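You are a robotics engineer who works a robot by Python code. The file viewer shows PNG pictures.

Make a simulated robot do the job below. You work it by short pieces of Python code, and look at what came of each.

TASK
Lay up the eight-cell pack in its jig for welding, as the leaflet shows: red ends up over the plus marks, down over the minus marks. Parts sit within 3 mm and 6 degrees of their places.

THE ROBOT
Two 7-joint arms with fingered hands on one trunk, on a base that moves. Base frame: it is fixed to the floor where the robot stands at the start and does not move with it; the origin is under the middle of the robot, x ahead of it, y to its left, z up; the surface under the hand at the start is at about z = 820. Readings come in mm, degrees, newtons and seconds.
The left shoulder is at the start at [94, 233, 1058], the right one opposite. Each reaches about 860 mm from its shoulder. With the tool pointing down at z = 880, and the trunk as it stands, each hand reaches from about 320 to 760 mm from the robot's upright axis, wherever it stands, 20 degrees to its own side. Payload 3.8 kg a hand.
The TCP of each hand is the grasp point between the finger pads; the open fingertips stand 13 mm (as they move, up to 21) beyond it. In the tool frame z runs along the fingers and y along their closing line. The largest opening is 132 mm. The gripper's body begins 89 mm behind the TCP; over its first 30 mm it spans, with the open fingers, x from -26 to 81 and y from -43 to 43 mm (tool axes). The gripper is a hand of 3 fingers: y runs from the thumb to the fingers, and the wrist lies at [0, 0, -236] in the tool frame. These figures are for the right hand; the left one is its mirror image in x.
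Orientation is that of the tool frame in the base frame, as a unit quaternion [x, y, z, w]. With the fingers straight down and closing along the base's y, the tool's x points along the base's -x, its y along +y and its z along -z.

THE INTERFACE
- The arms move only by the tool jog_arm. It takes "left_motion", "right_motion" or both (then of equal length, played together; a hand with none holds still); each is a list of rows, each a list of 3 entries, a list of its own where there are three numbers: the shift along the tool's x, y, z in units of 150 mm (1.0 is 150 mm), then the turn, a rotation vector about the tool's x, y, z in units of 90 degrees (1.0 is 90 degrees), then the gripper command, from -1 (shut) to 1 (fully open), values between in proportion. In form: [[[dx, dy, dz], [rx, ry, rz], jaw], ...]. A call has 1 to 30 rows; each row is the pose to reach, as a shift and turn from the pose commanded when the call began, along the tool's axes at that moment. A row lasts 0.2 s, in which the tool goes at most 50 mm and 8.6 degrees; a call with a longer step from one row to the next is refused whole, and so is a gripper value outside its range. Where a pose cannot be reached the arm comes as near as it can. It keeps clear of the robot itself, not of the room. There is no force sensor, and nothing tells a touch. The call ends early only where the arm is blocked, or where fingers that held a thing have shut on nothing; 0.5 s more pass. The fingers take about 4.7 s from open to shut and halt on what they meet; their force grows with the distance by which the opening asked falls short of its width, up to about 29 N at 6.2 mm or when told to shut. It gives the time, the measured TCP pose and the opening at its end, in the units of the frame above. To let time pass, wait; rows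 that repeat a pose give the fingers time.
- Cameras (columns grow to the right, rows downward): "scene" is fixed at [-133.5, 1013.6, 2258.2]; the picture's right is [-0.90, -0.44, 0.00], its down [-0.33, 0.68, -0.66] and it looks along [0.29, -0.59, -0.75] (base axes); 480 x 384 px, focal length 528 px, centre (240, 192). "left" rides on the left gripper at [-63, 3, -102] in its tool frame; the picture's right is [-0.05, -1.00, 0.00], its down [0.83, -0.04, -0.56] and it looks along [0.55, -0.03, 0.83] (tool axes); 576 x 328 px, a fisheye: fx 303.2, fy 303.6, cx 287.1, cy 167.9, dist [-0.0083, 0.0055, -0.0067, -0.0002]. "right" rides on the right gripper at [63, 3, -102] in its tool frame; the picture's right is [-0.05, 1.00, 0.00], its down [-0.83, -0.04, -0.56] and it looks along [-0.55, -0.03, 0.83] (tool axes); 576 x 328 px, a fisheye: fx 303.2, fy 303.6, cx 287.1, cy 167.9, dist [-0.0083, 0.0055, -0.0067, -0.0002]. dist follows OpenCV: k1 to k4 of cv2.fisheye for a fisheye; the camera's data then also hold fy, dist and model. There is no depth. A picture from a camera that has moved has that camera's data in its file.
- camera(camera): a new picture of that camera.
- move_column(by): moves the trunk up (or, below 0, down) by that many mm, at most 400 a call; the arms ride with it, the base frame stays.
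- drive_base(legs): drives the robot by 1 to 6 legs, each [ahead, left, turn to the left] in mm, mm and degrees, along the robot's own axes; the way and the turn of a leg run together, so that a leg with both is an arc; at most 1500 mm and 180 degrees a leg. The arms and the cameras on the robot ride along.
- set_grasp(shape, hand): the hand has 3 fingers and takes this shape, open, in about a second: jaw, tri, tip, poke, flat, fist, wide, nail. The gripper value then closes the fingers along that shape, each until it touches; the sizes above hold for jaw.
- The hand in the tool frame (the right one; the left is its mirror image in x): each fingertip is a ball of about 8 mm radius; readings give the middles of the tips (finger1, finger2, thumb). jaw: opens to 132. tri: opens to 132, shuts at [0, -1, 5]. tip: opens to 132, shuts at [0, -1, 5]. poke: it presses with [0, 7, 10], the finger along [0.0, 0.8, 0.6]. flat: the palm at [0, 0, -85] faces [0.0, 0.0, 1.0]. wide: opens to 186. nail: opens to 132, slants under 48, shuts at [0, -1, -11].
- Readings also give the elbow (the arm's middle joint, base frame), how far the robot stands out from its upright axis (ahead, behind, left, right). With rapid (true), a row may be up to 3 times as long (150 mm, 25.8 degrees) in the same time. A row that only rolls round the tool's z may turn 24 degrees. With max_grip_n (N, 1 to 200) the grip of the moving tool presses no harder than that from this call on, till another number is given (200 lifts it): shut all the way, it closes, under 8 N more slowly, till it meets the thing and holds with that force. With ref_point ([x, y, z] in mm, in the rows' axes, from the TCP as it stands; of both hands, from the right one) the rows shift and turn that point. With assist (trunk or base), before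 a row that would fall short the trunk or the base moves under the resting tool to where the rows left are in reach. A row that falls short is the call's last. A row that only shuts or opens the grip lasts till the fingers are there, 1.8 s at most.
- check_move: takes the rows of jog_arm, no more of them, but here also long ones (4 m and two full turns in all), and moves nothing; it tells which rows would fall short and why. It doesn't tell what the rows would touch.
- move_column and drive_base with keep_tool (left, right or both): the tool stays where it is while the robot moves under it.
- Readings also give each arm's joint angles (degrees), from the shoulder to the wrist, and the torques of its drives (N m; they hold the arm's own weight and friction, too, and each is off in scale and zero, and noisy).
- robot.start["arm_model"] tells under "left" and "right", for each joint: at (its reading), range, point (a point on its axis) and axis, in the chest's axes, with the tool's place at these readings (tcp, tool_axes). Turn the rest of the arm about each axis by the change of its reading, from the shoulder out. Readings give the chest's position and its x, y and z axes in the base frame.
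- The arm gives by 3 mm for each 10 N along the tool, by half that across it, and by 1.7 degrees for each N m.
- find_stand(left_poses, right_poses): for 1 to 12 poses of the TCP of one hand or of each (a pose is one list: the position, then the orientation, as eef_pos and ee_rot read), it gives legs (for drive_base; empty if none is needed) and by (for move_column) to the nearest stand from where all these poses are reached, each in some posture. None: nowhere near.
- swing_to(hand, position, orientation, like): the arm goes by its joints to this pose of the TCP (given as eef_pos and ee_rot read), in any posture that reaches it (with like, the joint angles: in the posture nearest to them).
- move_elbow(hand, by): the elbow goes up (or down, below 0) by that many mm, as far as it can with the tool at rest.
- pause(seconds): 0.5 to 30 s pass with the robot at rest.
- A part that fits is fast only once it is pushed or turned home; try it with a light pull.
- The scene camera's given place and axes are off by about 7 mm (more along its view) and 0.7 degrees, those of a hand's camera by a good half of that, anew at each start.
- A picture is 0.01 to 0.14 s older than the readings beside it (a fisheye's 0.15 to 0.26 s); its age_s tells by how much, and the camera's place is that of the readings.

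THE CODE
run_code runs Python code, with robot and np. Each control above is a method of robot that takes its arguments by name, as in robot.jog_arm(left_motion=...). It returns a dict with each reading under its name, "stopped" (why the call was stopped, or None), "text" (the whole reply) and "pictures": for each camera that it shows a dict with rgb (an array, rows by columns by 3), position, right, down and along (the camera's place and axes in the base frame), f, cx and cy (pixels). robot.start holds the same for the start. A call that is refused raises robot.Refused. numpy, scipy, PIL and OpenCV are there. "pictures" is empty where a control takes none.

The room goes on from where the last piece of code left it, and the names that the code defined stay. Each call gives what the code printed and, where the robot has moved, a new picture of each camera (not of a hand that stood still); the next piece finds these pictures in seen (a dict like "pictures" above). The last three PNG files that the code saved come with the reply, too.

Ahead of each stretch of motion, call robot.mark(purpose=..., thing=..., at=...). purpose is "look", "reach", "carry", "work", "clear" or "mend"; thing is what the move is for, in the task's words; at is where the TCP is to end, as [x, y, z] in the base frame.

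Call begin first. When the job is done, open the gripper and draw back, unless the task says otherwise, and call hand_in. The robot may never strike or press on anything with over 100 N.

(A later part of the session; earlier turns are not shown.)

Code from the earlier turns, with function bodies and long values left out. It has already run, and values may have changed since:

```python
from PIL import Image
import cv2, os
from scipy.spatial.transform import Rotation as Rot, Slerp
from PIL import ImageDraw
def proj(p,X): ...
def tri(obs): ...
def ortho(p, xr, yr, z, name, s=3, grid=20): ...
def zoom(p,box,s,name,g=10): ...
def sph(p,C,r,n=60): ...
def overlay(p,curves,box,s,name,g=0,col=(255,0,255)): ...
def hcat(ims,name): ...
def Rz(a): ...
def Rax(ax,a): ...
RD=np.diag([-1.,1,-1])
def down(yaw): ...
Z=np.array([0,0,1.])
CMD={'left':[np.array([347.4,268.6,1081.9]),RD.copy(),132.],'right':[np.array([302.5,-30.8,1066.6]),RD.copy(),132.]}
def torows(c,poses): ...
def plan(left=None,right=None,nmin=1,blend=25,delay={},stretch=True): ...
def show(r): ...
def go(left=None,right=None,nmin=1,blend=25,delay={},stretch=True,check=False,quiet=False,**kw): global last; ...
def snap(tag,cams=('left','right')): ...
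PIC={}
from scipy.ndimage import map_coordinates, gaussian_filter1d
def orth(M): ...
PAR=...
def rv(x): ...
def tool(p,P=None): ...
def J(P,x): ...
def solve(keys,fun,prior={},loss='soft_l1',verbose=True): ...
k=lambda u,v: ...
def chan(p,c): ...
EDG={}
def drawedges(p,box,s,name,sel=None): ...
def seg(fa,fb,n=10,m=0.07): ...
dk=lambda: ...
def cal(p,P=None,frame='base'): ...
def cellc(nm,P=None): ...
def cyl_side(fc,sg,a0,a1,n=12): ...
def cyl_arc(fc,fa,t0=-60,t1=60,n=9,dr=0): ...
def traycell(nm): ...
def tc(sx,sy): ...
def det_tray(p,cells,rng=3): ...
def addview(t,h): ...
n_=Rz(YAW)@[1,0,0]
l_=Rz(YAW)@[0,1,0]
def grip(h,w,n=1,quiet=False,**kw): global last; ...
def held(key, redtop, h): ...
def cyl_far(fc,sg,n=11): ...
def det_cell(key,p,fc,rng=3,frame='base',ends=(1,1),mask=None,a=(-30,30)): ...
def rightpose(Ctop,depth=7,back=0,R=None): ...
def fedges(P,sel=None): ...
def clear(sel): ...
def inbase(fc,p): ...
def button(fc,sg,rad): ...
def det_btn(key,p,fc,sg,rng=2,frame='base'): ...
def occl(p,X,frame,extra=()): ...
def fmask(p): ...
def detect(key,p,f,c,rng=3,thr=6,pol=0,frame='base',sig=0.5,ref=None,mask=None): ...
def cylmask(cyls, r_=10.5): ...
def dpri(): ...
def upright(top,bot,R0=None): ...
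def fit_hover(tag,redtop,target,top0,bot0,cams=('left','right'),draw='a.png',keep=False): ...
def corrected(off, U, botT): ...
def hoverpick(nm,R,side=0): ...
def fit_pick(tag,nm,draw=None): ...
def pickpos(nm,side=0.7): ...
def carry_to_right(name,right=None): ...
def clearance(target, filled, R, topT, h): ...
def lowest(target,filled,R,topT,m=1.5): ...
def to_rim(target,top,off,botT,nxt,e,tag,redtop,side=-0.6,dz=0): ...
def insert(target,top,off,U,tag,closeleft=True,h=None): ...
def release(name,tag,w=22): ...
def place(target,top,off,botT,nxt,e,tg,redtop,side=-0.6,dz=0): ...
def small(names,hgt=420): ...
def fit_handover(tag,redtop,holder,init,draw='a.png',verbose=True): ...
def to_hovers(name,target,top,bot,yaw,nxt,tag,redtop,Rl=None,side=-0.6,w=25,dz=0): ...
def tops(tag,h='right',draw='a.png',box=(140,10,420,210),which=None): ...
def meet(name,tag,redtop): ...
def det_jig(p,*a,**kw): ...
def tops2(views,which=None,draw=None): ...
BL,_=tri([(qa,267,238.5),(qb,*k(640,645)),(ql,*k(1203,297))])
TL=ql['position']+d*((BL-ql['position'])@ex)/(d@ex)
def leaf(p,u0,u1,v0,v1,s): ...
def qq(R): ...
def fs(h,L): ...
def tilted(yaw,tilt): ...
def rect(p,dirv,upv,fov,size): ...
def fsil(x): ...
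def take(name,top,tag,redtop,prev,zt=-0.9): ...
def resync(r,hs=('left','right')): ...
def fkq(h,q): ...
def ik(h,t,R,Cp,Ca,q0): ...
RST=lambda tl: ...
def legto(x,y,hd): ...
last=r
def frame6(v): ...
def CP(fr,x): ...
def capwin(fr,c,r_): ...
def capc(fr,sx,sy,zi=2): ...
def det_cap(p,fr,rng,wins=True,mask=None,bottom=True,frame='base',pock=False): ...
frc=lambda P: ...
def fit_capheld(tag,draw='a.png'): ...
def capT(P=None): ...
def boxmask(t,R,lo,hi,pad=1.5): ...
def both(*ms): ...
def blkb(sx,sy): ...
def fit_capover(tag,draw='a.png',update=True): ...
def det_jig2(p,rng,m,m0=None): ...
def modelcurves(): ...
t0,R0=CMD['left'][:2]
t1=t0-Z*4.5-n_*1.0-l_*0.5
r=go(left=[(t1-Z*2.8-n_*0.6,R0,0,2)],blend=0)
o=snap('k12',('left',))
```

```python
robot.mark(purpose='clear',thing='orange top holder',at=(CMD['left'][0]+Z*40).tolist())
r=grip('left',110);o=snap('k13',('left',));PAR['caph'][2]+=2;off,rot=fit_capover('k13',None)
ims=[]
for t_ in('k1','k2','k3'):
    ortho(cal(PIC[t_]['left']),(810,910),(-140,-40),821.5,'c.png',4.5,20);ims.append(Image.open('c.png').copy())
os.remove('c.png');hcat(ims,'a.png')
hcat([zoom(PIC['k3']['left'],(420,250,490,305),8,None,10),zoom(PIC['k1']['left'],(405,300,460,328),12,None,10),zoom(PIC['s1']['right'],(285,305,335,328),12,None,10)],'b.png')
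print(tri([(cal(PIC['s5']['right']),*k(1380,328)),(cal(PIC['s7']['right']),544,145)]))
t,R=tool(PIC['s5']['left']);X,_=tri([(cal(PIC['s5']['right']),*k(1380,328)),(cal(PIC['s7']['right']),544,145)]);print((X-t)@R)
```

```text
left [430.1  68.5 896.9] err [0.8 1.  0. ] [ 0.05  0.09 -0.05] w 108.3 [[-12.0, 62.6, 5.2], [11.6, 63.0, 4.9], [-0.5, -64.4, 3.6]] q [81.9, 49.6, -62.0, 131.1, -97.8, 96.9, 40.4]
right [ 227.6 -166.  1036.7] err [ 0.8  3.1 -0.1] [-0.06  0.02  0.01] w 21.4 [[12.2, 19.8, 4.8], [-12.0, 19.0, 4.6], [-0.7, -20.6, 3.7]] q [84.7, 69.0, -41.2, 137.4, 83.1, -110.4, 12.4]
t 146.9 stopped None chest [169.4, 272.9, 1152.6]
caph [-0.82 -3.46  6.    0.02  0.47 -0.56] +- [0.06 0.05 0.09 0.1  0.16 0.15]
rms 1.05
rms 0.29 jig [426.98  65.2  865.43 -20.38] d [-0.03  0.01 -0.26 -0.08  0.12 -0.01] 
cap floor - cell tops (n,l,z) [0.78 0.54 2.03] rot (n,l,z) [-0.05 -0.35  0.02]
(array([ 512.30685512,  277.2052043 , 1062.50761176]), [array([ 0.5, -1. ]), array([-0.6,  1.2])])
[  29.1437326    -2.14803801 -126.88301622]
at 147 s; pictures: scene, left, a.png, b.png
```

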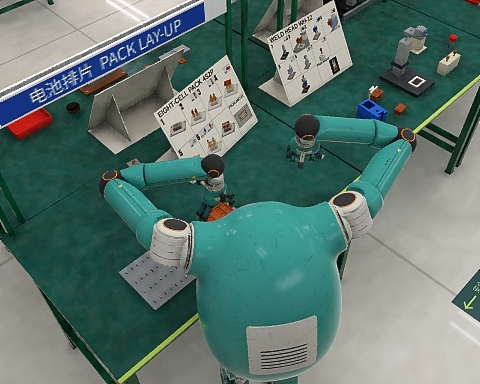

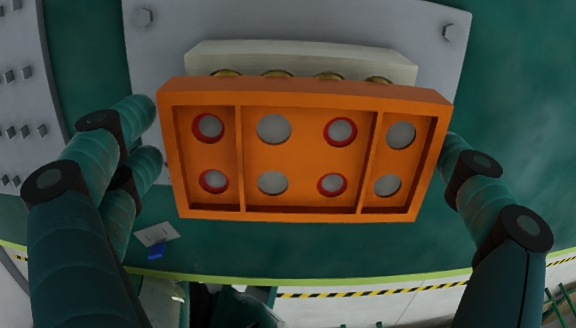

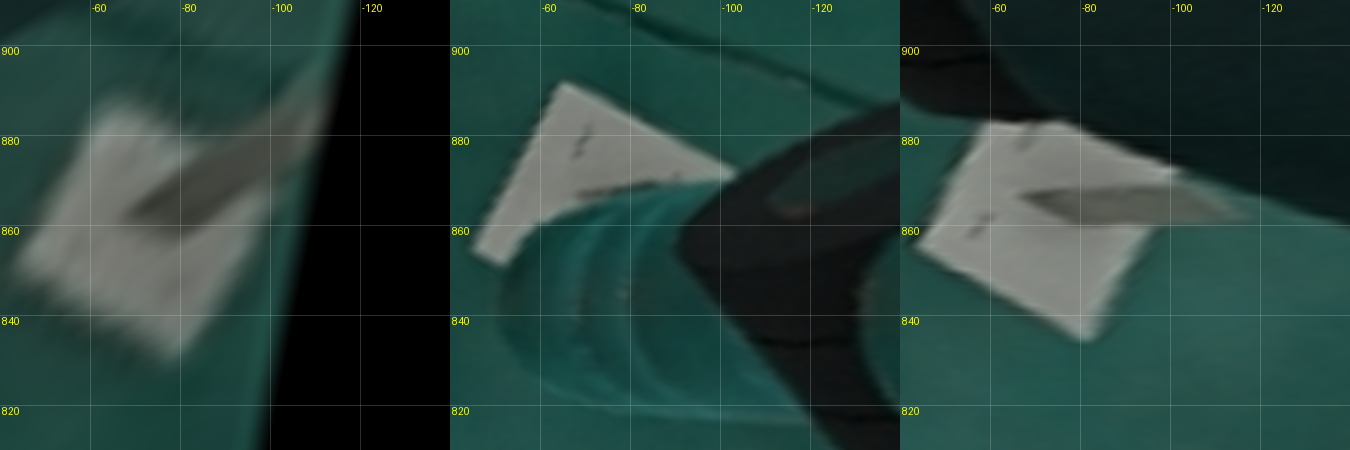

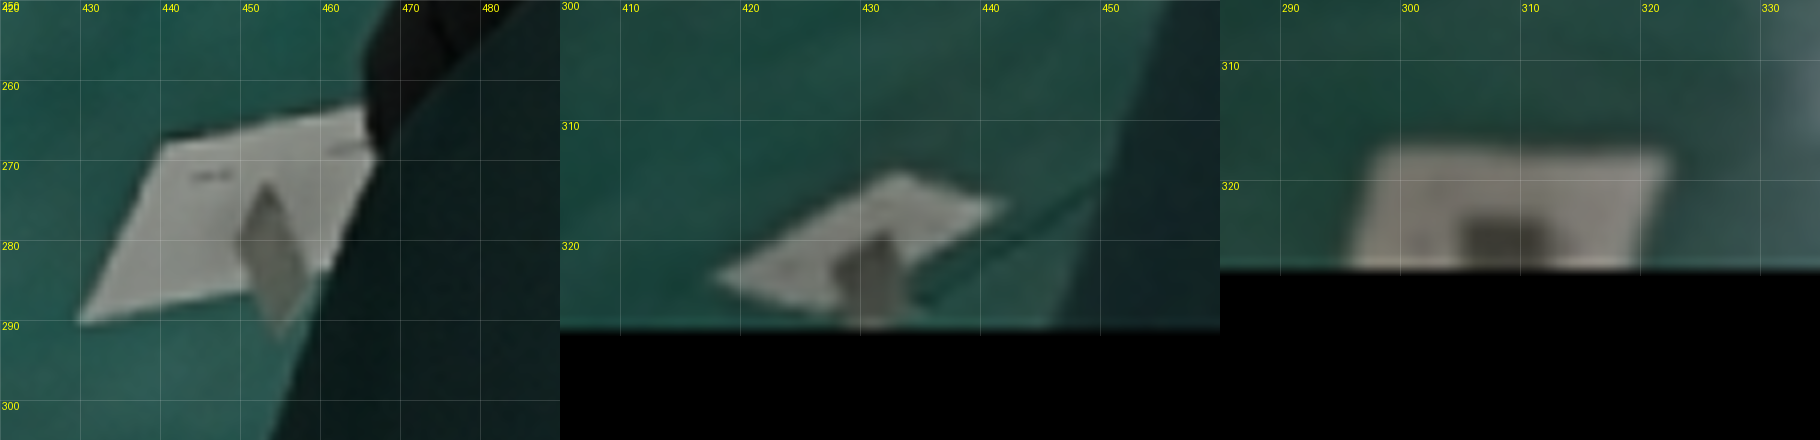

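```python
CAPOFF=off.copy()
STP=np.array([863,-73.5,838.]);t0,R0=CMD['left'][:2]
def RS(tl,yaw=61): return Rax(Rz(yaw)@[1,0,0],-tl)@down(yaw)
for tl in(6,9,12,15):
    R=RS(tl);hp=STP+Z*35
    wl=[(t0+Z*32,R0,110,20),(t0+Z*42+n_*70,Rz(12)@R0,14),(np.array([790,60,915.]),RS(tl*.8,52),14),(hp+Z*8+R[:,0]*-25,R,14),(hp,R,14,20),(STP,R,14,10)]
    out,n=plan(left=wl);rr=robot.check_move(left_motion=torows(CMD['left'],out['left']));print(tl,R[:,2].round(2),n,rr['text'].split('left fingertips')[0])
    Cp=np.array(last['chest position']);Ca=orth(np.array(last['chest axes']).T);q=np.array(last['left_joint angles']);dm=[]
    for t_,R_,_ in out['left']:
        q,er,pts=ik('left',t_,R_,Cp,Ca,q);arm=np.r_[np.linspace(pts[3],pts[5],20),np.linspace(pts[5],t_,20)]
        dm.append(np.linalg.norm(arm[:,None]-np.linspace(BL,TL,30)[None],axis=2).min())
    print('   ',q.round(),round(er,1),'leaflet',np.round(min(dm)))
```

```text
6 [ 0.09 -0.05 -0.99] 20 left hand would fall short: row 16, 17, 18, 19, 20 (row 16: the arm is stretched; short by 8.0 mm and 0.0 degrees; the last pose is in reach with the trunk moved by -50.0 mm; with assist the robot looks for a place from which the rows are in reach)

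    [ 93.  34. -85.  11. -80.  73.  21.] 8.3 leaflet 95.0
9 [ 0.14 -0.08 -0.99] 20 every row is in reach

    [ 93.  35. -82.  13. -84.  72.  23.] 1.4 leaflet 92.0
12 [ 0.18 -0.1  -0.98] 20 every row is in reach

    [ 92.  43. -83.  30. -87.  68.  33.] 0.0 leaflet 89.0
15 [ 0.23 -0.13 -0.97] 20 every row is in reach

    [ 91.  47. -84.  40. -91.  65.  40.] 0.0 leaflet 85.0
at 147 s; pictures: scene
```

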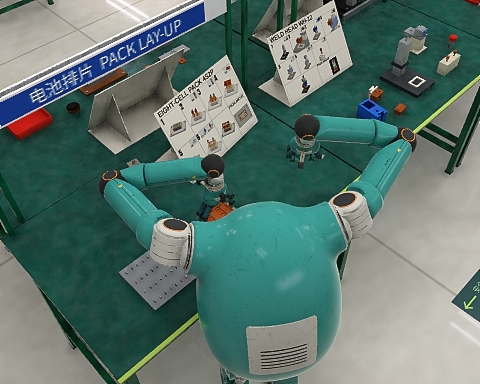

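```python
R=RS(12);hp=STP+Z*30
wl=[(t0+Z*32,R0,110,20),(t0+Z*42+n_*70,Rz(12)@R0,14),(np.array([790,60,912.]),RS(9.5,52),14),(hp+Z*12+R[:,0]*-20,R,14),(hp,R,14,20)]
robot.mark(purpose='reach',thing='middle nickel strip',at=STP.tolist())
r=go(left=wl,blend=18)
o=snap('m1',('left','scene'));zoom(o['left'],(210,50,390,200),6,'a.png',10)
```

```text
left [864.1 -74.  866.1] err [ 1.1 -0.5 -1.9] [ 0.22 -0.13  0.05] w 14.7 [[-11.7, 15.2, 4.9], [11.9, 15.0, 4.7], [0.0, -16.1, 4.3]] q [88.2, 43.0, -58.5, 33.4, -108.5, 77.7, 33.6]
right [ 227.8 -165.8 1036.5] err [ 1.   3.3 -0.3] [-0.04  0.   -0.08] w 21.4 [[12.2, 19.8, 4.8], [-12.0, 19.0, 4.6], [-0.7, -20.6, 3.7]] q [84.9, 69.0, -41.1, 137.4, 83.2, -110.5, 12.4]
t 150.8 stopped None chest [169.7, 272.7, 1152.1]
at 151 s; pictures: scene, left, a.png
```

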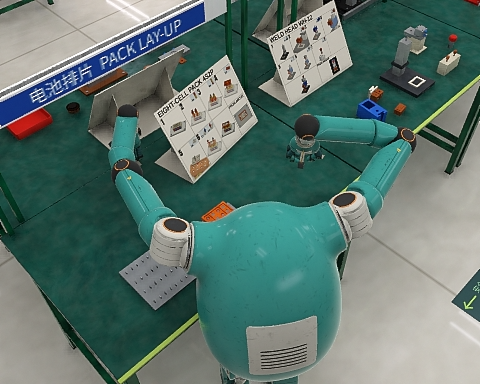

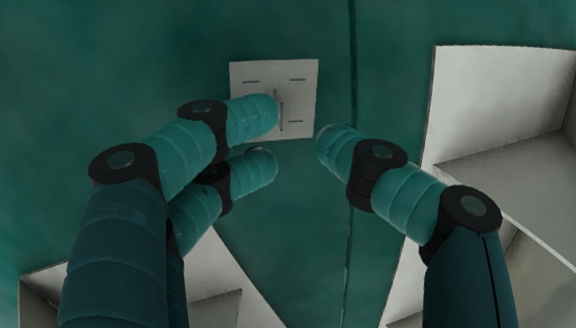

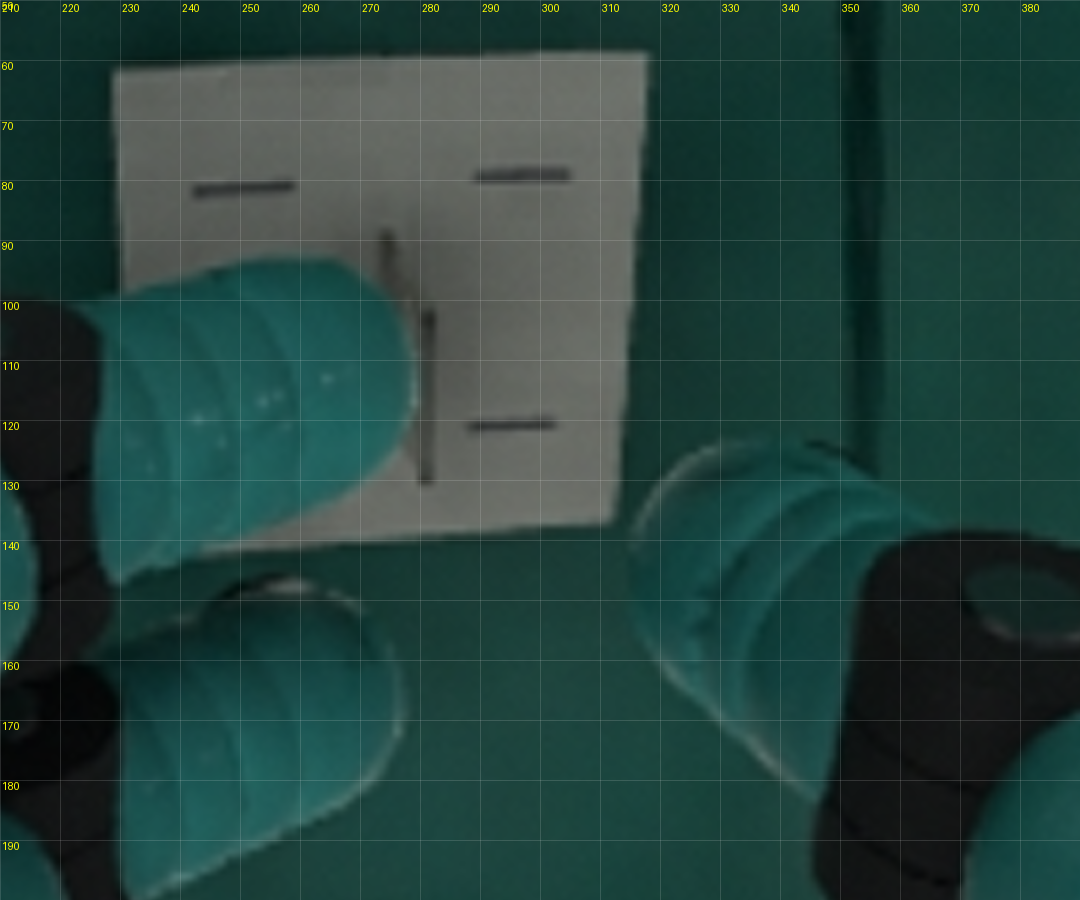

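```python
p=PIC['m1']['left'];q=cal(p)
PAR['ms']=np.array([863,-73.5,821.5,61,0,0]);PAR['mdim']=np.array([21.,21.,7.,17.]);frm=lambda P:frame6(P['ms'])
h_=11.27
def mpts(P):
    a,b,w,hh=P['mdim'];return {'c++':[a,b,0],'c+-':[a,-b,0],'c--':[-a,-b,0],'c-+':[-a,b,0],'s++':[h_,h_,0],'s+-':[h_,-h_,0],'s--':[-h_,-h_,0],'s-+':[-h_,h_,0],'t+':[w,0,hh],'t-':[-w,0,hh],'b+':[w,0,0]}
def fpt(fr,q,ob,mp): return lambda P:np.concatenate([(proj(q,CP(fr,mp(P)[k_])(P))-uv)/.35 for k_,uv in ob.items()])
ob={'c++':(228.7,61.6),'c+-':(318.3,58.6),'c--':(312.2,136.9),'s++':(250.6,81.4),'s+-':(297,79.2),'s--':(295.1,120.8),'t+':(281.5,101.7),'t-':(281,130.6),'b+':(274.5,88.5)}
def det_rect(p,fr,dims,rng,key,frame='base',c='R',pol=-1,mask=None,sides=range(4),thr=6):
    cs=[(-1,-1),(-1,1),(1,1),(1,-1)];cc=lambda sx,sy:CP(fr,lambda P:[sx*P[dims][0],sy*P[dims][1],0])
    for i in sides:detect(key+(i,),p,seg(cc(*cs[i]),cc(*cs[(i+1)%4]),16),c,rng,thr,pol,frame,0.5,CP(fr,[0,0,0]),mask)
pm={'ms':(PAR['ms'].copy(),np.array([20,20,3,20,.4,.4]))};f1=fpt(frm,q,ob,mpts)
solve(['ms','mdim'],f1,pm,verbose=False);det_rect(p,frm,'mdim',2,('m1','left','r'))
s=solve(['ms','mdim'],lambda P:np.r_[f1(P),fedges(P)],pm);print(np.std(s.fun).round(2));EDG.clear()
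t,R=tool(p);print('true-cmd',(t-CMD['left'][0]).round(2),'strip in tool',((PAR['ms'][:3]-t)@R).round(2))
# where the fingertips appear to be, in the same camera model
qt=cal(p,None,'tool')
for f,uv in zip(([-12,15,5],[12,15,5],[0,-16.1,4.3]),[(279.8,93),(277.6,146.6),(315.2,123)]):
    c=proj(qt,sph(qt,np.array(f,float),7.66));print((c[:,0].max() if uv[0]<290 else c[:,0].min()).round(1),c[:,1].min().round(1),uv)
```

```text
ms [ 8.6446e+02 -7.2950e+01  8.2236e+02  6.1670e+01  9.0000e-02  6.0000e-02] +- [0.05 0.4  0.92 0.16 0.34 0.26]
mdim [21.62 21.36  7.01 18.02] +- [0.15 0.15 0.11 0.4 ]
0.35
true-cmd [ 0.66 -0.34 -1.47] strip in tool [-1.01  8.9  43.28]
275.5 90.9 (279.8, 93)
274.3 147.5 (277.6, 146.6)
315.7 124.2 (315.2, 123)
at 151 s; pictures: none, as the robot has not moved
```

```python
PIN=np.array([0,-1.0,4.6]);RM=RS(12,61.6);e=t-CMD['left'][0]
g=PAR['ms'][:3]+Z*14-RM@PIN-e
r=go(left=[(g+Z*16,RM,14,10),(g,RM,14,7)],blend=6)
def autopts(p,q,fr,mp,names,rad=5):
    # centroids of the dark slots
    ob={};I=chan(p,'L')
    for k_ in names:
        X=CP(fr,mp(PAR)[k_])(PAR);c=proj(q,X)
        for it in range(3):
            uu,vv=np.meshgrid(np.arange(-13,13.1,.5)+c[0],np.arange(-rad,rad+.1,.5)+c[1]);a=map_coordinates(I,[vv,uu],order=1)
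            w=np.maximum(np.median(a)-a-0.3*(np.median(a)-a.min()),0);c=np.array([(w*uu).sum(),(w*vv).sum()])/w.sum()
        ob[k_]=c
    return ob
o=snap('m2',('left',));p=o['left'];q=cal(p);pm={'ms':(PAR['ms'].copy(),np.array([5,5,3,3,.4,.4]))}
for rng in(7,3,1.5):det_rect(p,frm,'mdim',rng,('m2','left','r'));solve(['ms'],lambda P:fedges(P),pm,verbose=rng<2)
t,R=tool(p);ts,Rs=frm(PAR);print('pinch in strip frame',((t+R@PIN-ts)@Rs).round(2))
I=drawedges(p,(220,70,380,210),5,'a.png');EDG.clear()
```

```text
left [864.1 -70.3 841.6] err [ 2.   1.4 -0.5] [ 0.18 -0.11 -0.14] w 14.7 [[-11.7, 15.2, 4.9], [11.9, 15.0, 4.7], [0.0, -16.1, 4.3]] q [86.2, 42.2, -58.8, 33.0, -108.8, 75.3, 34.2]
right [ 227.6 -166.1 1036.4] err [ 0.8  3.  -0.4] [-0.06  0.02  0.01] w 21.4 [[12.2, 19.8, 4.8], [-12.0, 19.0, 4.6], [-0.7, -20.6, 3.7]] q [84.8, 69.0, -41.1, 137.4, 83.2, -110.5, 12.4]
t 151.9 stopped None chest [169.6, 272.5, 1152.1]
ms [ 8.6470e+02 -7.2000e+01  8.2199e+02  6.1470e+01  1.0000e-01  6.0000e-02] +- [0.14 0.29 0.5  0.28 0.39 0.4 ]
pinch in strip frame [-0.05 -0.   15.11]
at 152 s; pictures: scene, left, a.png
```

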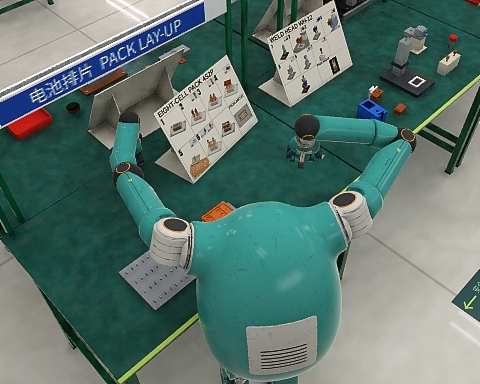

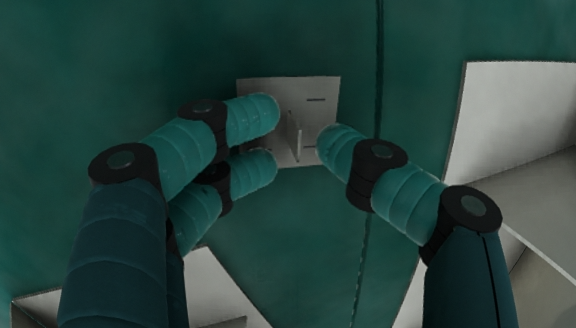

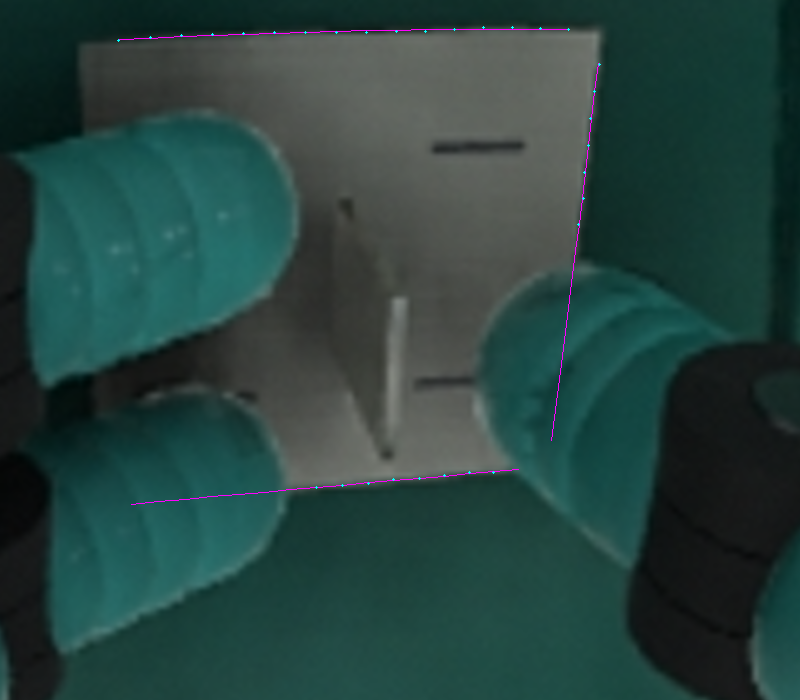

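```python
t1=CMD['left'][0]-Z*1.3
r=robot.jog_arm(left_motion=torows(CMD['left'],[(t1,RM,14),(t1,RM,0)]),max_grip_n=5);last=r;CMD['left']=[t1,RM,0];show(r)
o=snap('m3',('left',));zoom(o['left'],(220,70,380,210),5,'a.png',10)
print([l for l in r['text'].split('\n') if not l.startswith(('left_','right_','chest','stands','robot','trunk'))])
```

```text
left [862.  -71.  840.2] err [-0.1  0.7 -0.6] [ 0.18 -0.11 -0.14] w 0.1 [[-12.1, 5.9, 5.1], [12.5, 7.1, 5.2], [-0.7, -7.0, 2.7]] q [86.1, 42.1, -58.8, 33.0, -108.8, 75.2, 34.2]
right [ 227.6 -166.  1036.3] err [ 0.8  3.1 -0.5] [-0.06  0.02  0.01] w 21.4 [[12.2, 19.8, 4.8], [-12.0, 19.0, 4.6], [-0.7, -20.6, 3.7]] q [84.8, 69.0, -41.1, 137.4, 83.2, -110.5, 12.4]
t 153.2 stopped None chest [169.6, 272.5, 1152.1]
['t: 153.2', "left joints allow a turn about the tool's z of: [200.0, -140.0]"]
at 153 s; pictures: scene, left, a.png
```

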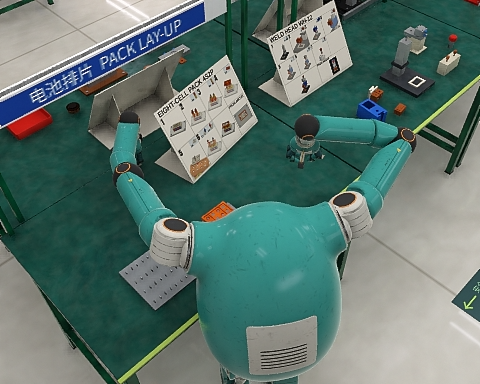

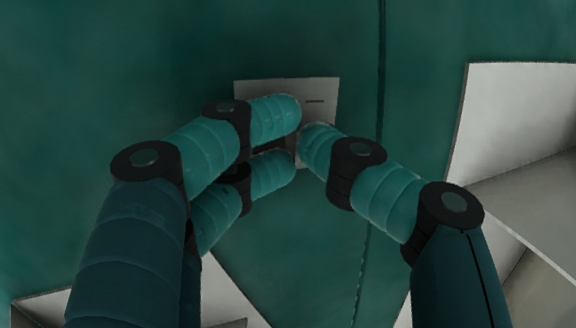

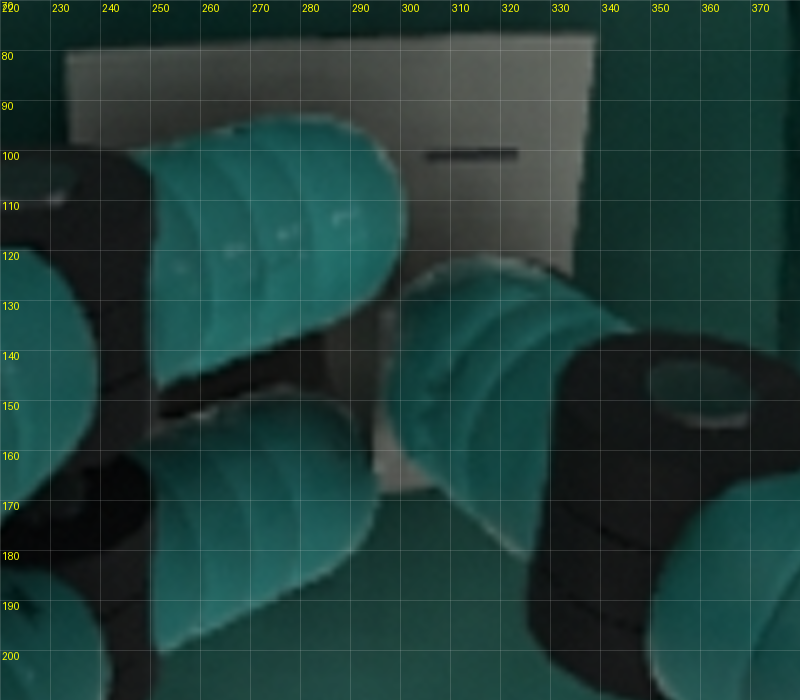

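```python
robot.mark(purpose='carry',thing='middle nickel strip, into the middle pocket',at=J(PAR,[0,0,56]).tolist())
r=go(left=[(t1+Z*22,RM,0,7)])
def toolfr(key): return lambda P:(lambda t,R:(RD@t,RD@R))(*frame6(P[key]))
def to6(t,R):
    t=RD@t;R=RD@R;yaw=np.degrees(np.arctan2(R[1,0]-R[0,1],R[0,0]+R[1,1]));w=np.degrees(Rot.from_matrix(R@Rz(yaw).T).as_rotvec());return np.r_[t,yaw,w[:2]]
o=snap('m4',('left',));zoom(o['left'],(220,60,380,200),5,'a.png',10)
```

```text
left [863.1 -71.  862.7] err [ 1.   0.7 -0.1] [ 0.08 -0.17 -0.15] w 0.1 [[-12.6, 4.3, 3.8], [12.4, 5.0, 4.9], [0.0, -5.8, 3.6]] q [87.6, 43.5, -58.7, 34.7, -108.5, 77.4, 34.8]
right [ 227.7 -166.  1036.4] err [ 0.9  3.1 -0.4] [-0.06  0.02  0.01] w 21.4 [[12.2, 19.8, 4.8], [-12.0, 19.0, 4.6], [-0.7, -20.6, 3.7]] q [84.8, 69.0, -41.1, 137.4, 83.2, -110.5, 12.4]
t 154.5 stopped None chest [169.6, 272.6, 1152.1]
at 154 s; pictures: scene, left, a.png
```

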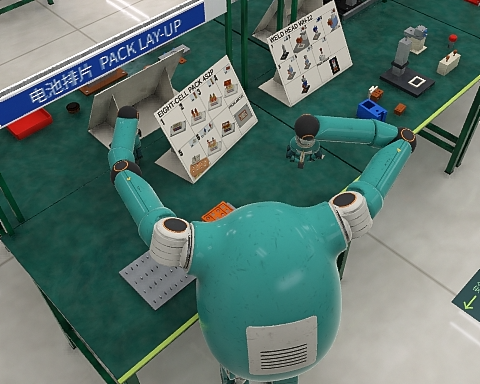

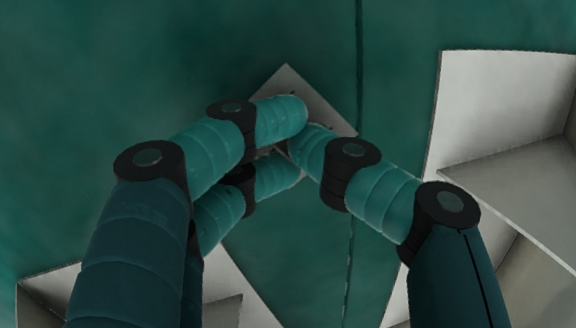

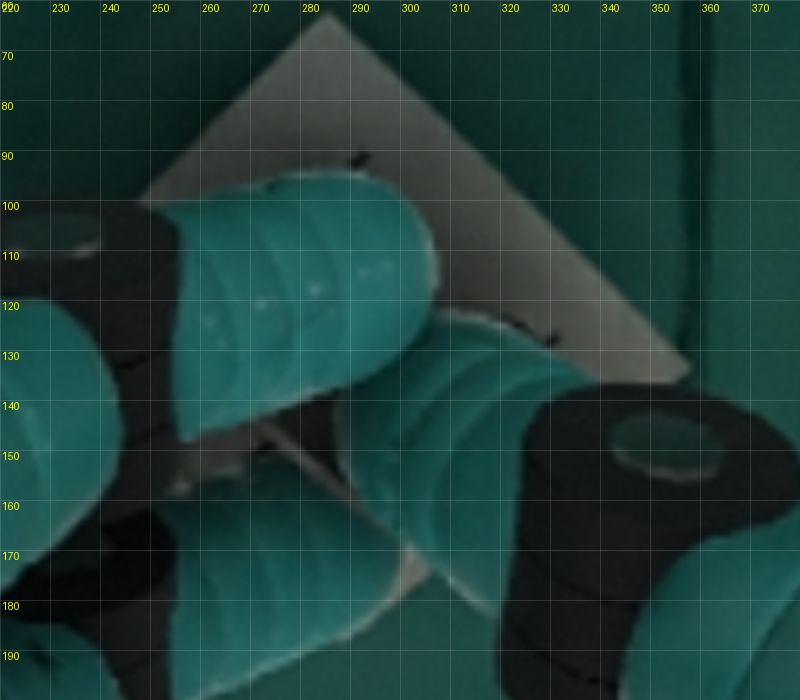

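```python
p=PIC['m4']['left'];qt=cal(p,None,'tool');frh=toolfr('msh')
PAR['msh']=np.array([-4,0,-19,47,0,0.]);ph={'msh':(PAR['msh'].copy(),np.array([8,8,3,15,10,10.]))}
ob={'c+-':(285.5,62.3),'c--':(358.4,133.3),'t+':(272.3,144.7)}
f1=fpt(frh,qt,ob,mpts);s=solve(['msh'],f1,ph);print(s.fun.round(1))
for rng in(4,1.5):det_rect(p,frh,'mdim',rng,('m4','left','r'),'tool');s=solve(['msh'],lambda P:np.r_[f1(P),fedges(P)],ph,verbose=rng<2)
print(np.std(s.fun));EDG.clear()
def mcurves(fr):
    m=mpts(PAR);a,b,w,hh=PAR['mdim'];L=[[m['c++'],m['c+-'],m['c--'],m['c-+'],m['c++']],[[w,0,0],[w,0,hh],[-w,0,hh],[-w,0,0]]]+[[np.array(m[s_])+[0,4,0],np.array(m[s_])-[0,4,0]] for s_ in m if s_[0]=='s']
    return [CP(fr,np.concatenate([np.linspace(c[i],c[i+1],8) for i in range(len(c)-1)]))(PAR) for c in L]
overlay(qt,mcurves(frh),(220,55,380,200),5,'a.png')
ts,Rs=frh(PAR);print('tips in strip frame',((np.array(last['left_fingertips'])-ts)@Rs).round(1))
```

```text
msh [ -2.07   2.47 -16.47  48.06  -1.4   -1.75] +- [0.26 0.17 0.73 0.33 0.68 1.02]
[ 0.1  0.1 -0.  -0.1 -0.  -0.1  0.2  0.3  0.8  0.1 -0.1 -0.2]
msh [ -1.86   2.59 -15.95  47.95  -1.02  -1.47] +- [0.15 0.09 0.42 0.2  0.51 0.44]
0.30386604287366775
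tips in strip frame [[ 11.  -10.   11.8]
 [ -5.2   9.1  11.4]
 [ -4.9  -7.4  12.1]]
at 154 s; pictures: a.png
```

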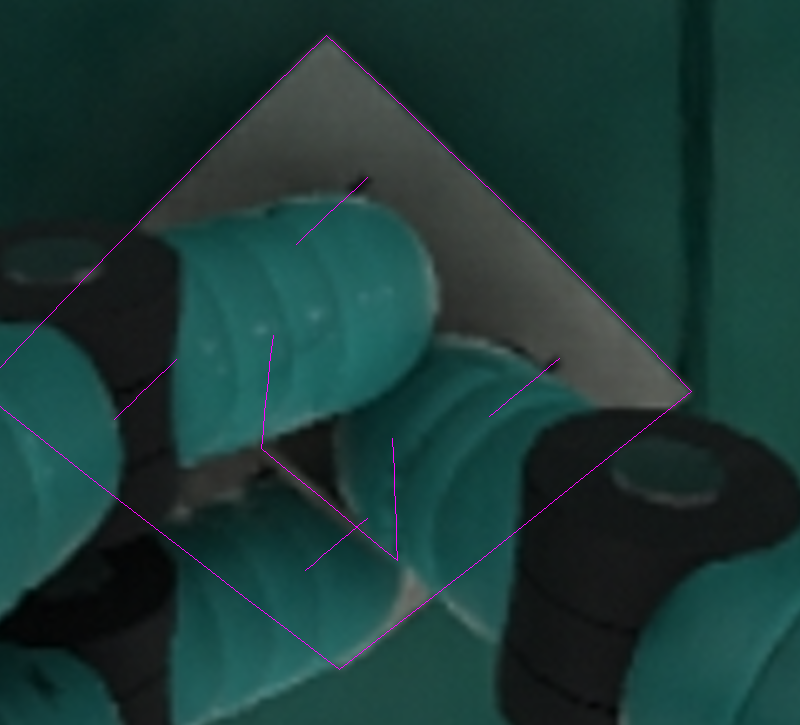

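```python
PAR['cap']=np.r_[J(PAR,[0,0,35])+CAPOFF,PAR['jig'][3],0,0];PAR['cap'][2]=900.0
def strip_pose(fr,loc,tilt,low=(1,-1),flip=False):
    # tool pose that puts the held strip at loc (cap frame), corner/edge `low` (cap frame) tipped down
    tc2,Rc2=frc(PAR);ts,Rs=fr(PAR);d=np.array([*low,0.]);d/=np.linalg.norm(d)
    Rw=Rc2@Rax(np.cross(Z,d),tilt)@(Rz(180) if flip else np.eye(3));R=Rw@Rs.T
    return tc2+Rc2@np.array(loc,float)-R@ts,R
tP,RPm=strip_pose(frh,[-1.3,1.3,4.8+1+3.2+6],6)
t0,R0=CMD['left'][:2]
mid=lambda u:R0@Rot.from_rotvec(Rot.from_matrix(R0.T@RPm).as_rotvec()*u).as_matrix()
wl=[(t0+Z*18-R0[:,0]*25,R0,0,20),(np.array([780,60,925.]),mid(.25),0,30),(tP+Z*26+n_*12,RPm,0,30),(tP+Z*14,RPm,0,14),(tP,RPm,0,9)]
rr=go(left=wl,check=True,blend=14);assert 'every row' in rr['text']
r=go(left=wl,blend=14)
o=snap('m5',('left',));zoom(o['left'],(150,0,450,230),4,'a.png',10)
```

```text
22 rows: every row is in reach
left fingertips at the last pose, as now bent (base frame): [[435.0, 54.0, 925.0], [427.0, 76.0, 928.0], [422.0, 61.0, 927.0]]
left [427.9  62.2 931.2] err [ 1.9 -0.2  0.7] [-0.05  0.26 -0.02] w 0.1 [[-12.6, 4.3, 3.8], [12.4, 5.0, 4.9], [0.0, -5.8, 3.6]] q [89.7, 48.7, -62.5, 123.8, -84.5, 98.5, -10.1]
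right [ 227.7 -166.  1036.4] err [ 0.9  3.1 -0.4] [-0.06  0.02  0.01] w 21.4 [[12.2, 19.8, 4.8], [-12.0, 19.0, 4.6], [-0.7, -20.6, 3.7]] q [85.1, 69.1, -40.9, 137.5, 83.4, -110.6, 12.5]
t 159.3 stopped None chest [171.1, 272.3, 1151.1]
at 159 s; pictures: scene, left, a.png
```

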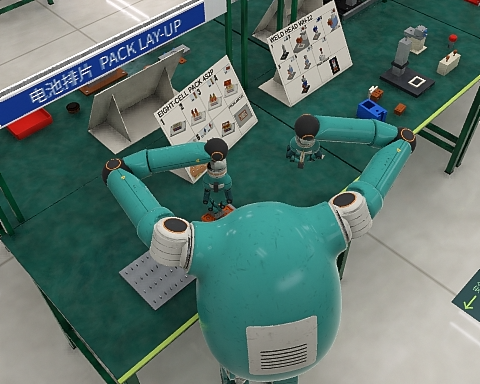

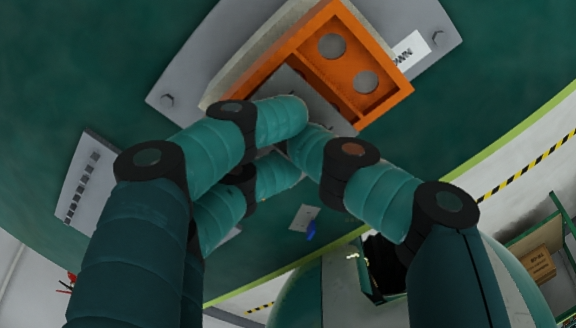

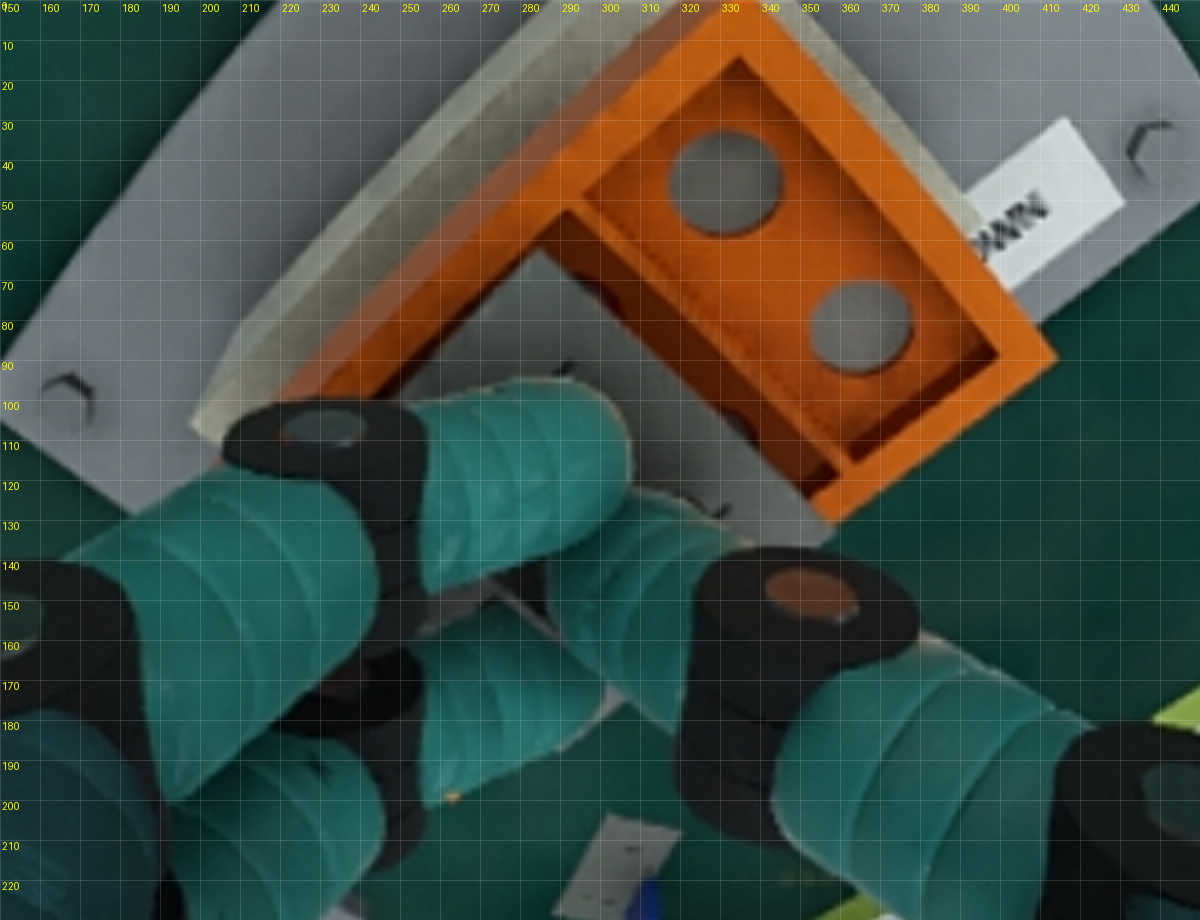

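```python
def det_pockets(p,fr,rng,mask=None,wins=()):
    kk=(p['tag'],p['cam'],'cap');ref=CP(fr,[0,0,0]);q=cal(p);t,R=fr(PAR);loc=(q['position']-t)@R
    for w in wins:
        f,cen=capwin(fr,int(w[0]),w[1]);detect(kk+('w',w),p,f,'R' if w[0] in'13' else 'RG',rng,6,1,'base',0.8,cen,mask)
    cs=[(-1,-1),(-1,1),(1,1),(1,-1)]
    for i in range(4):
        a,b=cs[i],cs[(i+1)%4];nrm=(np.array(a)+b)/2;face=loc[:2]@nrm>abs(nrm)@PAR['cdim'][:2]+3
        detect(kk+('o',i),p,seg(capc(fr,*a),capc(fr,*b),24,0.04),'RG',min(rng,2) if face else rng,5,-1,'base',1.0 if face else 0.5,ref,mask)
    for sg in(1,-1):
        for j,pol in((1,1),(2,-1),(3,1)):
            detect(kk+('p',sg,j),p,seg(*[CP(fr,lambda P,sx=sx,sg=sg,j=j:[sx*P['pock'][0],sg*P['pock'][{1:2,2:3,3:1}[j]],P['cdim'][2]]) for sx in(-1,1)],14),'R',min(rng,2),5,pol,'base',0.7,ref,mask)
        for nm,(y0,y1) in{'m':(-21,21),'l':(24,44),'r':(-44,-24)}.items():
            detect(kk+('q',sg,nm),p,seg(*[CP(fr,lambda P,y=y,sg=sg:[sg*P['pock'][0],y,P['cdim'][2]]) for y in(y0,y1)],10),'R',min(rng,2),5,1,'base',0.7,CP(fr,[0,(y0+y1)/2,4.8]),mask)
def fit_mid(tag,cappts=None,draw='a.png',sides=(2,3),ob=None):
    p=PIC[tag]['left'];q=cal(p);qt=cal(p,None,'tool');EDG.clear()
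    ph={'msh':(PAR['msh'].copy(),np.array([1,1,.5,2,2,2.]))};f1=fpt(frh,qt,ob,mpts) if ob else (lambda P:np.zeros(0))
    for rng in(3,1.5):det_rect(p,frh,'mdim',rng,(tag,'left','r'),'tool','B',sides=sides);solve(['msh'],lambda P:np.r_[f1(P),fedges(P)],ph,verbose=False)
    t,R=tool(p);ts,Rs=frh(PAR);tw,Rw=t+R@ts,R@Rs;m=boxmask(tw,Rw,[-21.6,-21.4,-1],[21.6,21.4,0],1.0)
    pc={'cap':(np.r_[PAR['cap'][:4],0,0],np.array([4,4,4,1,.5,.5]))};sel=lambda k:k[2]=='cap'
    if cappts:solve(['cap'],lambda P:np.concatenate([(proj(q,CP(frc,x)(P))-uv)/.4 for x,uv in cappts]),pc,verbose=False)
    for rng in(5,3,1.5):det_pockets(p,frc,rng,m,['4b','4f']);s=solve(['cap'],lambda P:fedges(P,sel),pc,verbose=False)
    tc2,Rc2=frc(PAR);m_=mpts(PAR);cr={k_:((tw+Rw@m_[k_]-tc2)@Rc2) for k_ in m_ if k_[0]=='c'}
    print('msh',PAR['msh'].round(2),'cap',PAR['cap'].round(2),'rms',np.std(s.fun).round(2));loc=(tw-tc2)@Rc2;rot=np.degrees(Rot.from_matrix(Rc2.T@Rw).as_rotvec())
    print('strip in cap',loc.round(2),'rot',rot.round(2),{k_:v.round(1).tolist() for k_,v in cr.items()})
    I=drawedges(p,(200,0,430,190),4.5,None,sel);d=ImageDraw.Draw(I)
    for c in mcurves(frh):d.line([tuple(x) for x in (proj(qt,c)-[200,0])*4.5],fill=(255,255,0))
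    I.save(draw);EDG.clear();return loc,rot
loc,rot=fit_mid('m5',[([22,-21.73,4.8],(292,52.3)),([22,-44.3,4.8],(334.8,14.2)),([-22,-44.3,4.8],(399.8,88.8)),([-26.73,-49.37,4.8],(415,89.2))],ob={'c+-':(284.6,62.2),'c--':(358.6,133),'t+':(271.5,144.7)})
```

```text
msh [ -1.64   2.5  -15.94  48.61  -1.94  -2.1 ] cap [ 4.2694e+02  6.5370e+01  9.0014e+02 -2.0530e+01 -1.0000e-01  9.0000e-02] rms 0.37
strip in cap [ 1.01  2.16 14.85] rot [3.19 4.56 0.85] {'c++': [22.3, 23.9, 14.3], 'c+-': [22.8, -18.8, 11.9], 'c--': [-20.3, -19.5, 15.4], 'c-+': [-20.8, 23.1, 17.8]}
at 159 s; pictures: a.png
```

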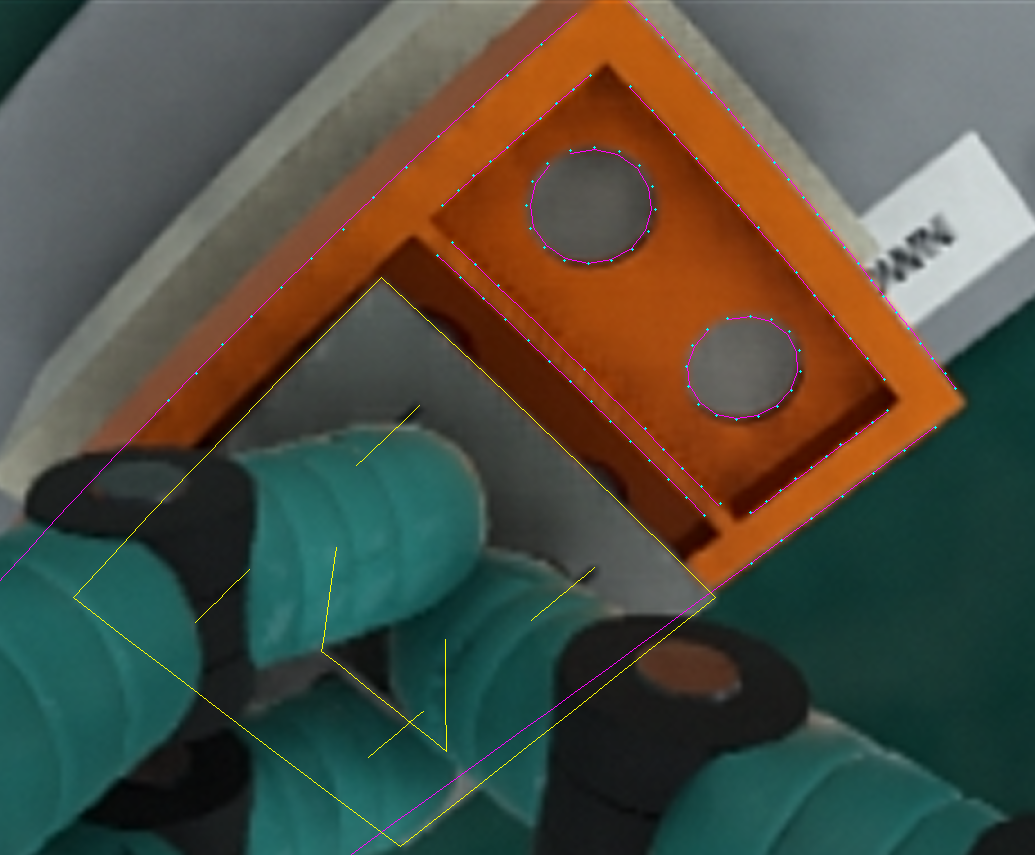

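```python
def move_strip(h,fr,loc,tgt,drot=(0,0,0),v=4,via=None,grip_=0):
    t0,R0=CMD[h][:2];ts,_=fr(PAR);tc2,Rc2=frc(PAR);R=Rc2@rv(drot)@Rc2.T@R0
    w=[(t0+R0@ts+Rc2@(np.array(x)-loc)-R@ts,R,grip_,v) for x in ([via] if via is not None else [])+[tgt]]
    return go(**{h:w},blend=0,quiet=True)
r=move_strip('left',frh,loc,[-0.6,0.6,9.6],(0,0,-0.85))
OBM={'c+-':(284.6,62.2),'c--':(358.6,133),'t+':(271.5,144.7)}
snap('m6',('left',));loc,rot=fit_mid('m6',ob=OBM);small(['a.png'],600)
```

```text
msh [ -1.79   2.38 -16.15  48.85  -2.23  -2.06] cap [ 4.2664e+02  6.5450e+01  9.0002e+02 -2.0990e+01 -1.0000e-01 -2.8000e-01] rms 0.37
strip in cap [0.27 0.77 9.69] rot [2.96 5.14 0.64] {'c++': [21.6, 22.4, 8.9], 'c+-': [22.0, -20.3, 6.6], 'c--': [-21.1, -20.9, 10.5], 'c-+': [-21.5, 21.8, 12.7]}
at 160 s; pictures: scene, left, v.png
```

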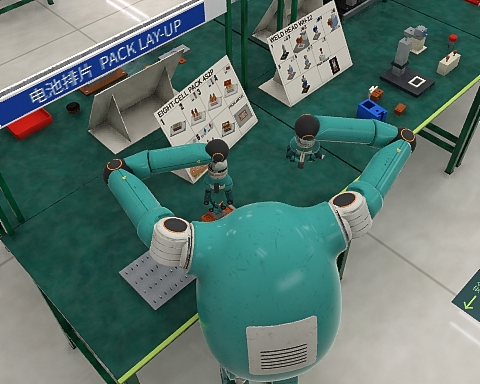

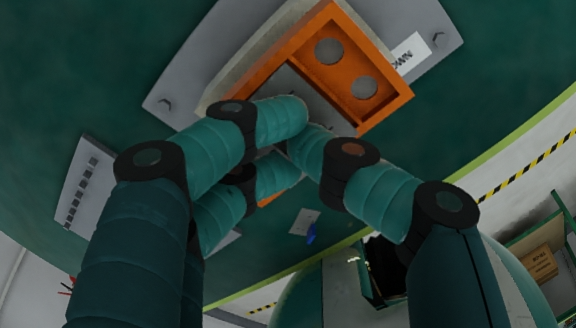

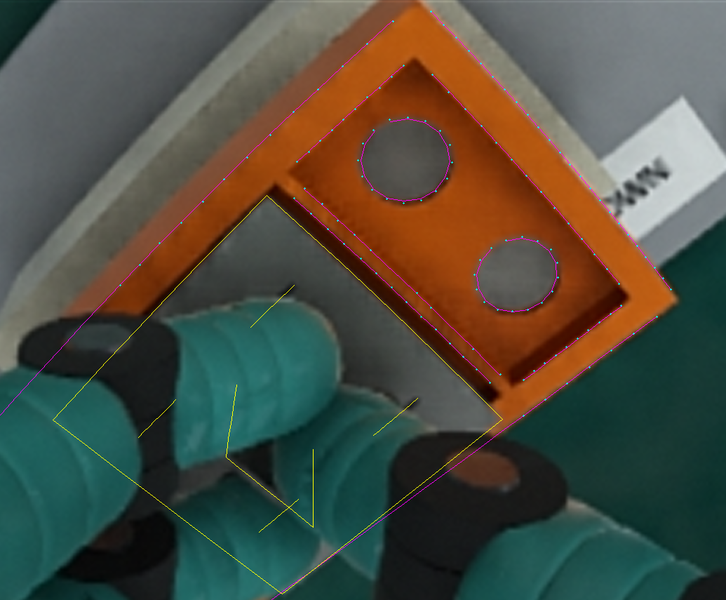

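```python
r=move_strip('left',frh,loc,[-0.45,-0.1,6.7],(0,0,-0.65),v=2,via=[-0.45,0.3,9.0])
snap('m7',('left',));I0=zoom(PIC['m7']['left'],(230,30,400,190),4,None,10)
loc,rot=fit_mid('m7',ob=None);hcat([I0,Image.open('a.png').resize((775,640))],'v.png');os.remove('a.png')
```

```text
msh [ -1.9    2.92 -16.14  49.83  -2.13  -2.6 ] cap [ 4.2748e+02  6.5550e+01  9.0116e+02 -2.0660e+01 -1.9000e-01 -3.0000e-01] rms 0.38
strip in cap [-1.34  0.49  6.11] rot [2.79 4.71 0.8 ] {'c++': [20.0, 22.2, 5.4], 'c+-': [20.5, -20.5, 3.3], 'c--': [-22.6, -21.2, 6.8], 'c-+': [-23.1, 21.5, 8.9]}
at 161 s; pictures: scene, v.png
```

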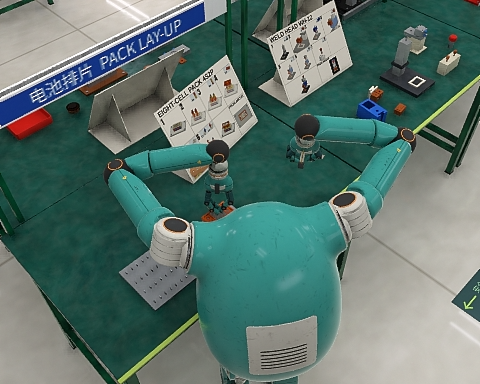

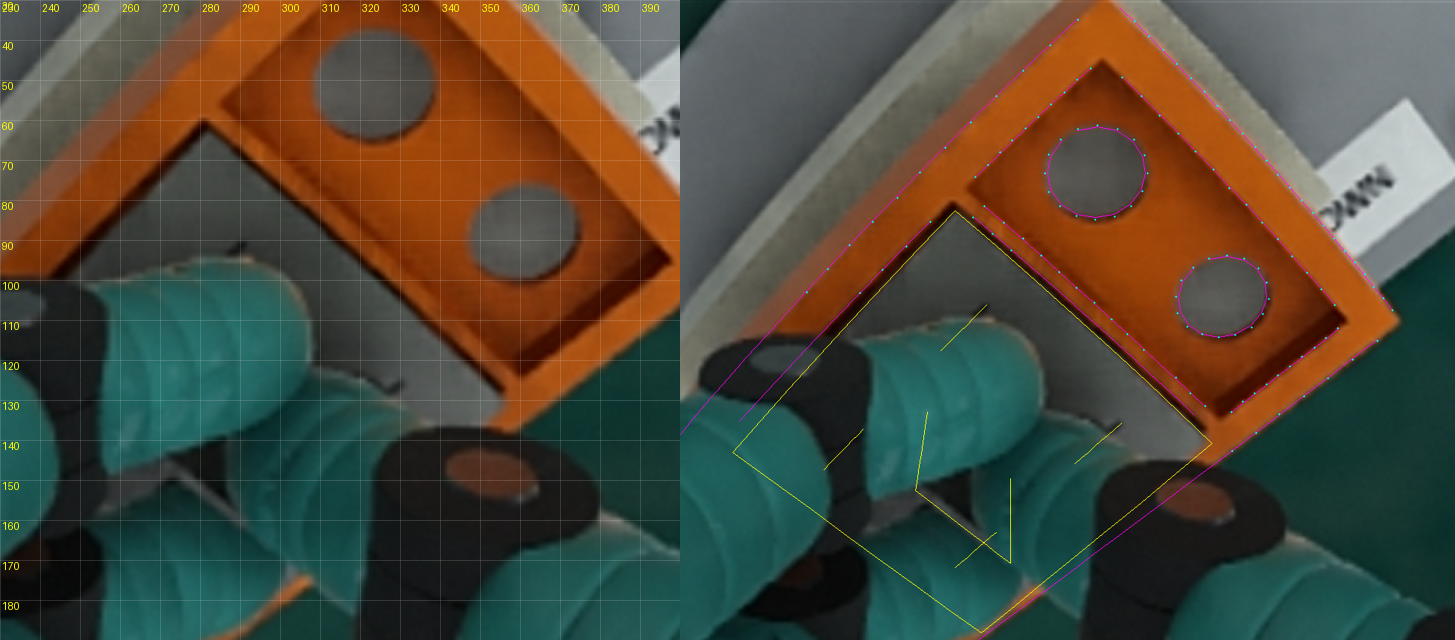

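```python
r=move_strip('left',frh,loc,[0.3,-0.6,6.0],(0,0,-0.8),v=2)
def look_mid(tag):
    snap(tag,('left',));I0=zoom(PIC[tag]['left'],(230,30,400,190),4,None,10)
    res=fit_mid(tag,ob=None);hcat([I0,Image.open('a.png').resize((775,640))],'v.png');os.remove('a.png');return res
loc,rot=look_mid('m8')
```

```text
msh [ -2.66   2.61 -16.1   49.87  -2.01  -3.01] cap [ 4.2774e+02  6.4040e+01  9.0269e+02 -2.0860e+01 -1.8000e-01 -4.1000e-01] rms 0.41
strip in cap [-1.4  -0.15  4.4 ] rot [2.49 4.5  0.18] {'c++': [20.1, 21.3, 3.6], 'c+-': [20.2, -21.4, 1.8], 'c--': [-22.9, -21.6, 5.2], 'c-+': [-23.0, 21.1, 7.0]}
at 161 s; pictures: scene, v.png
```

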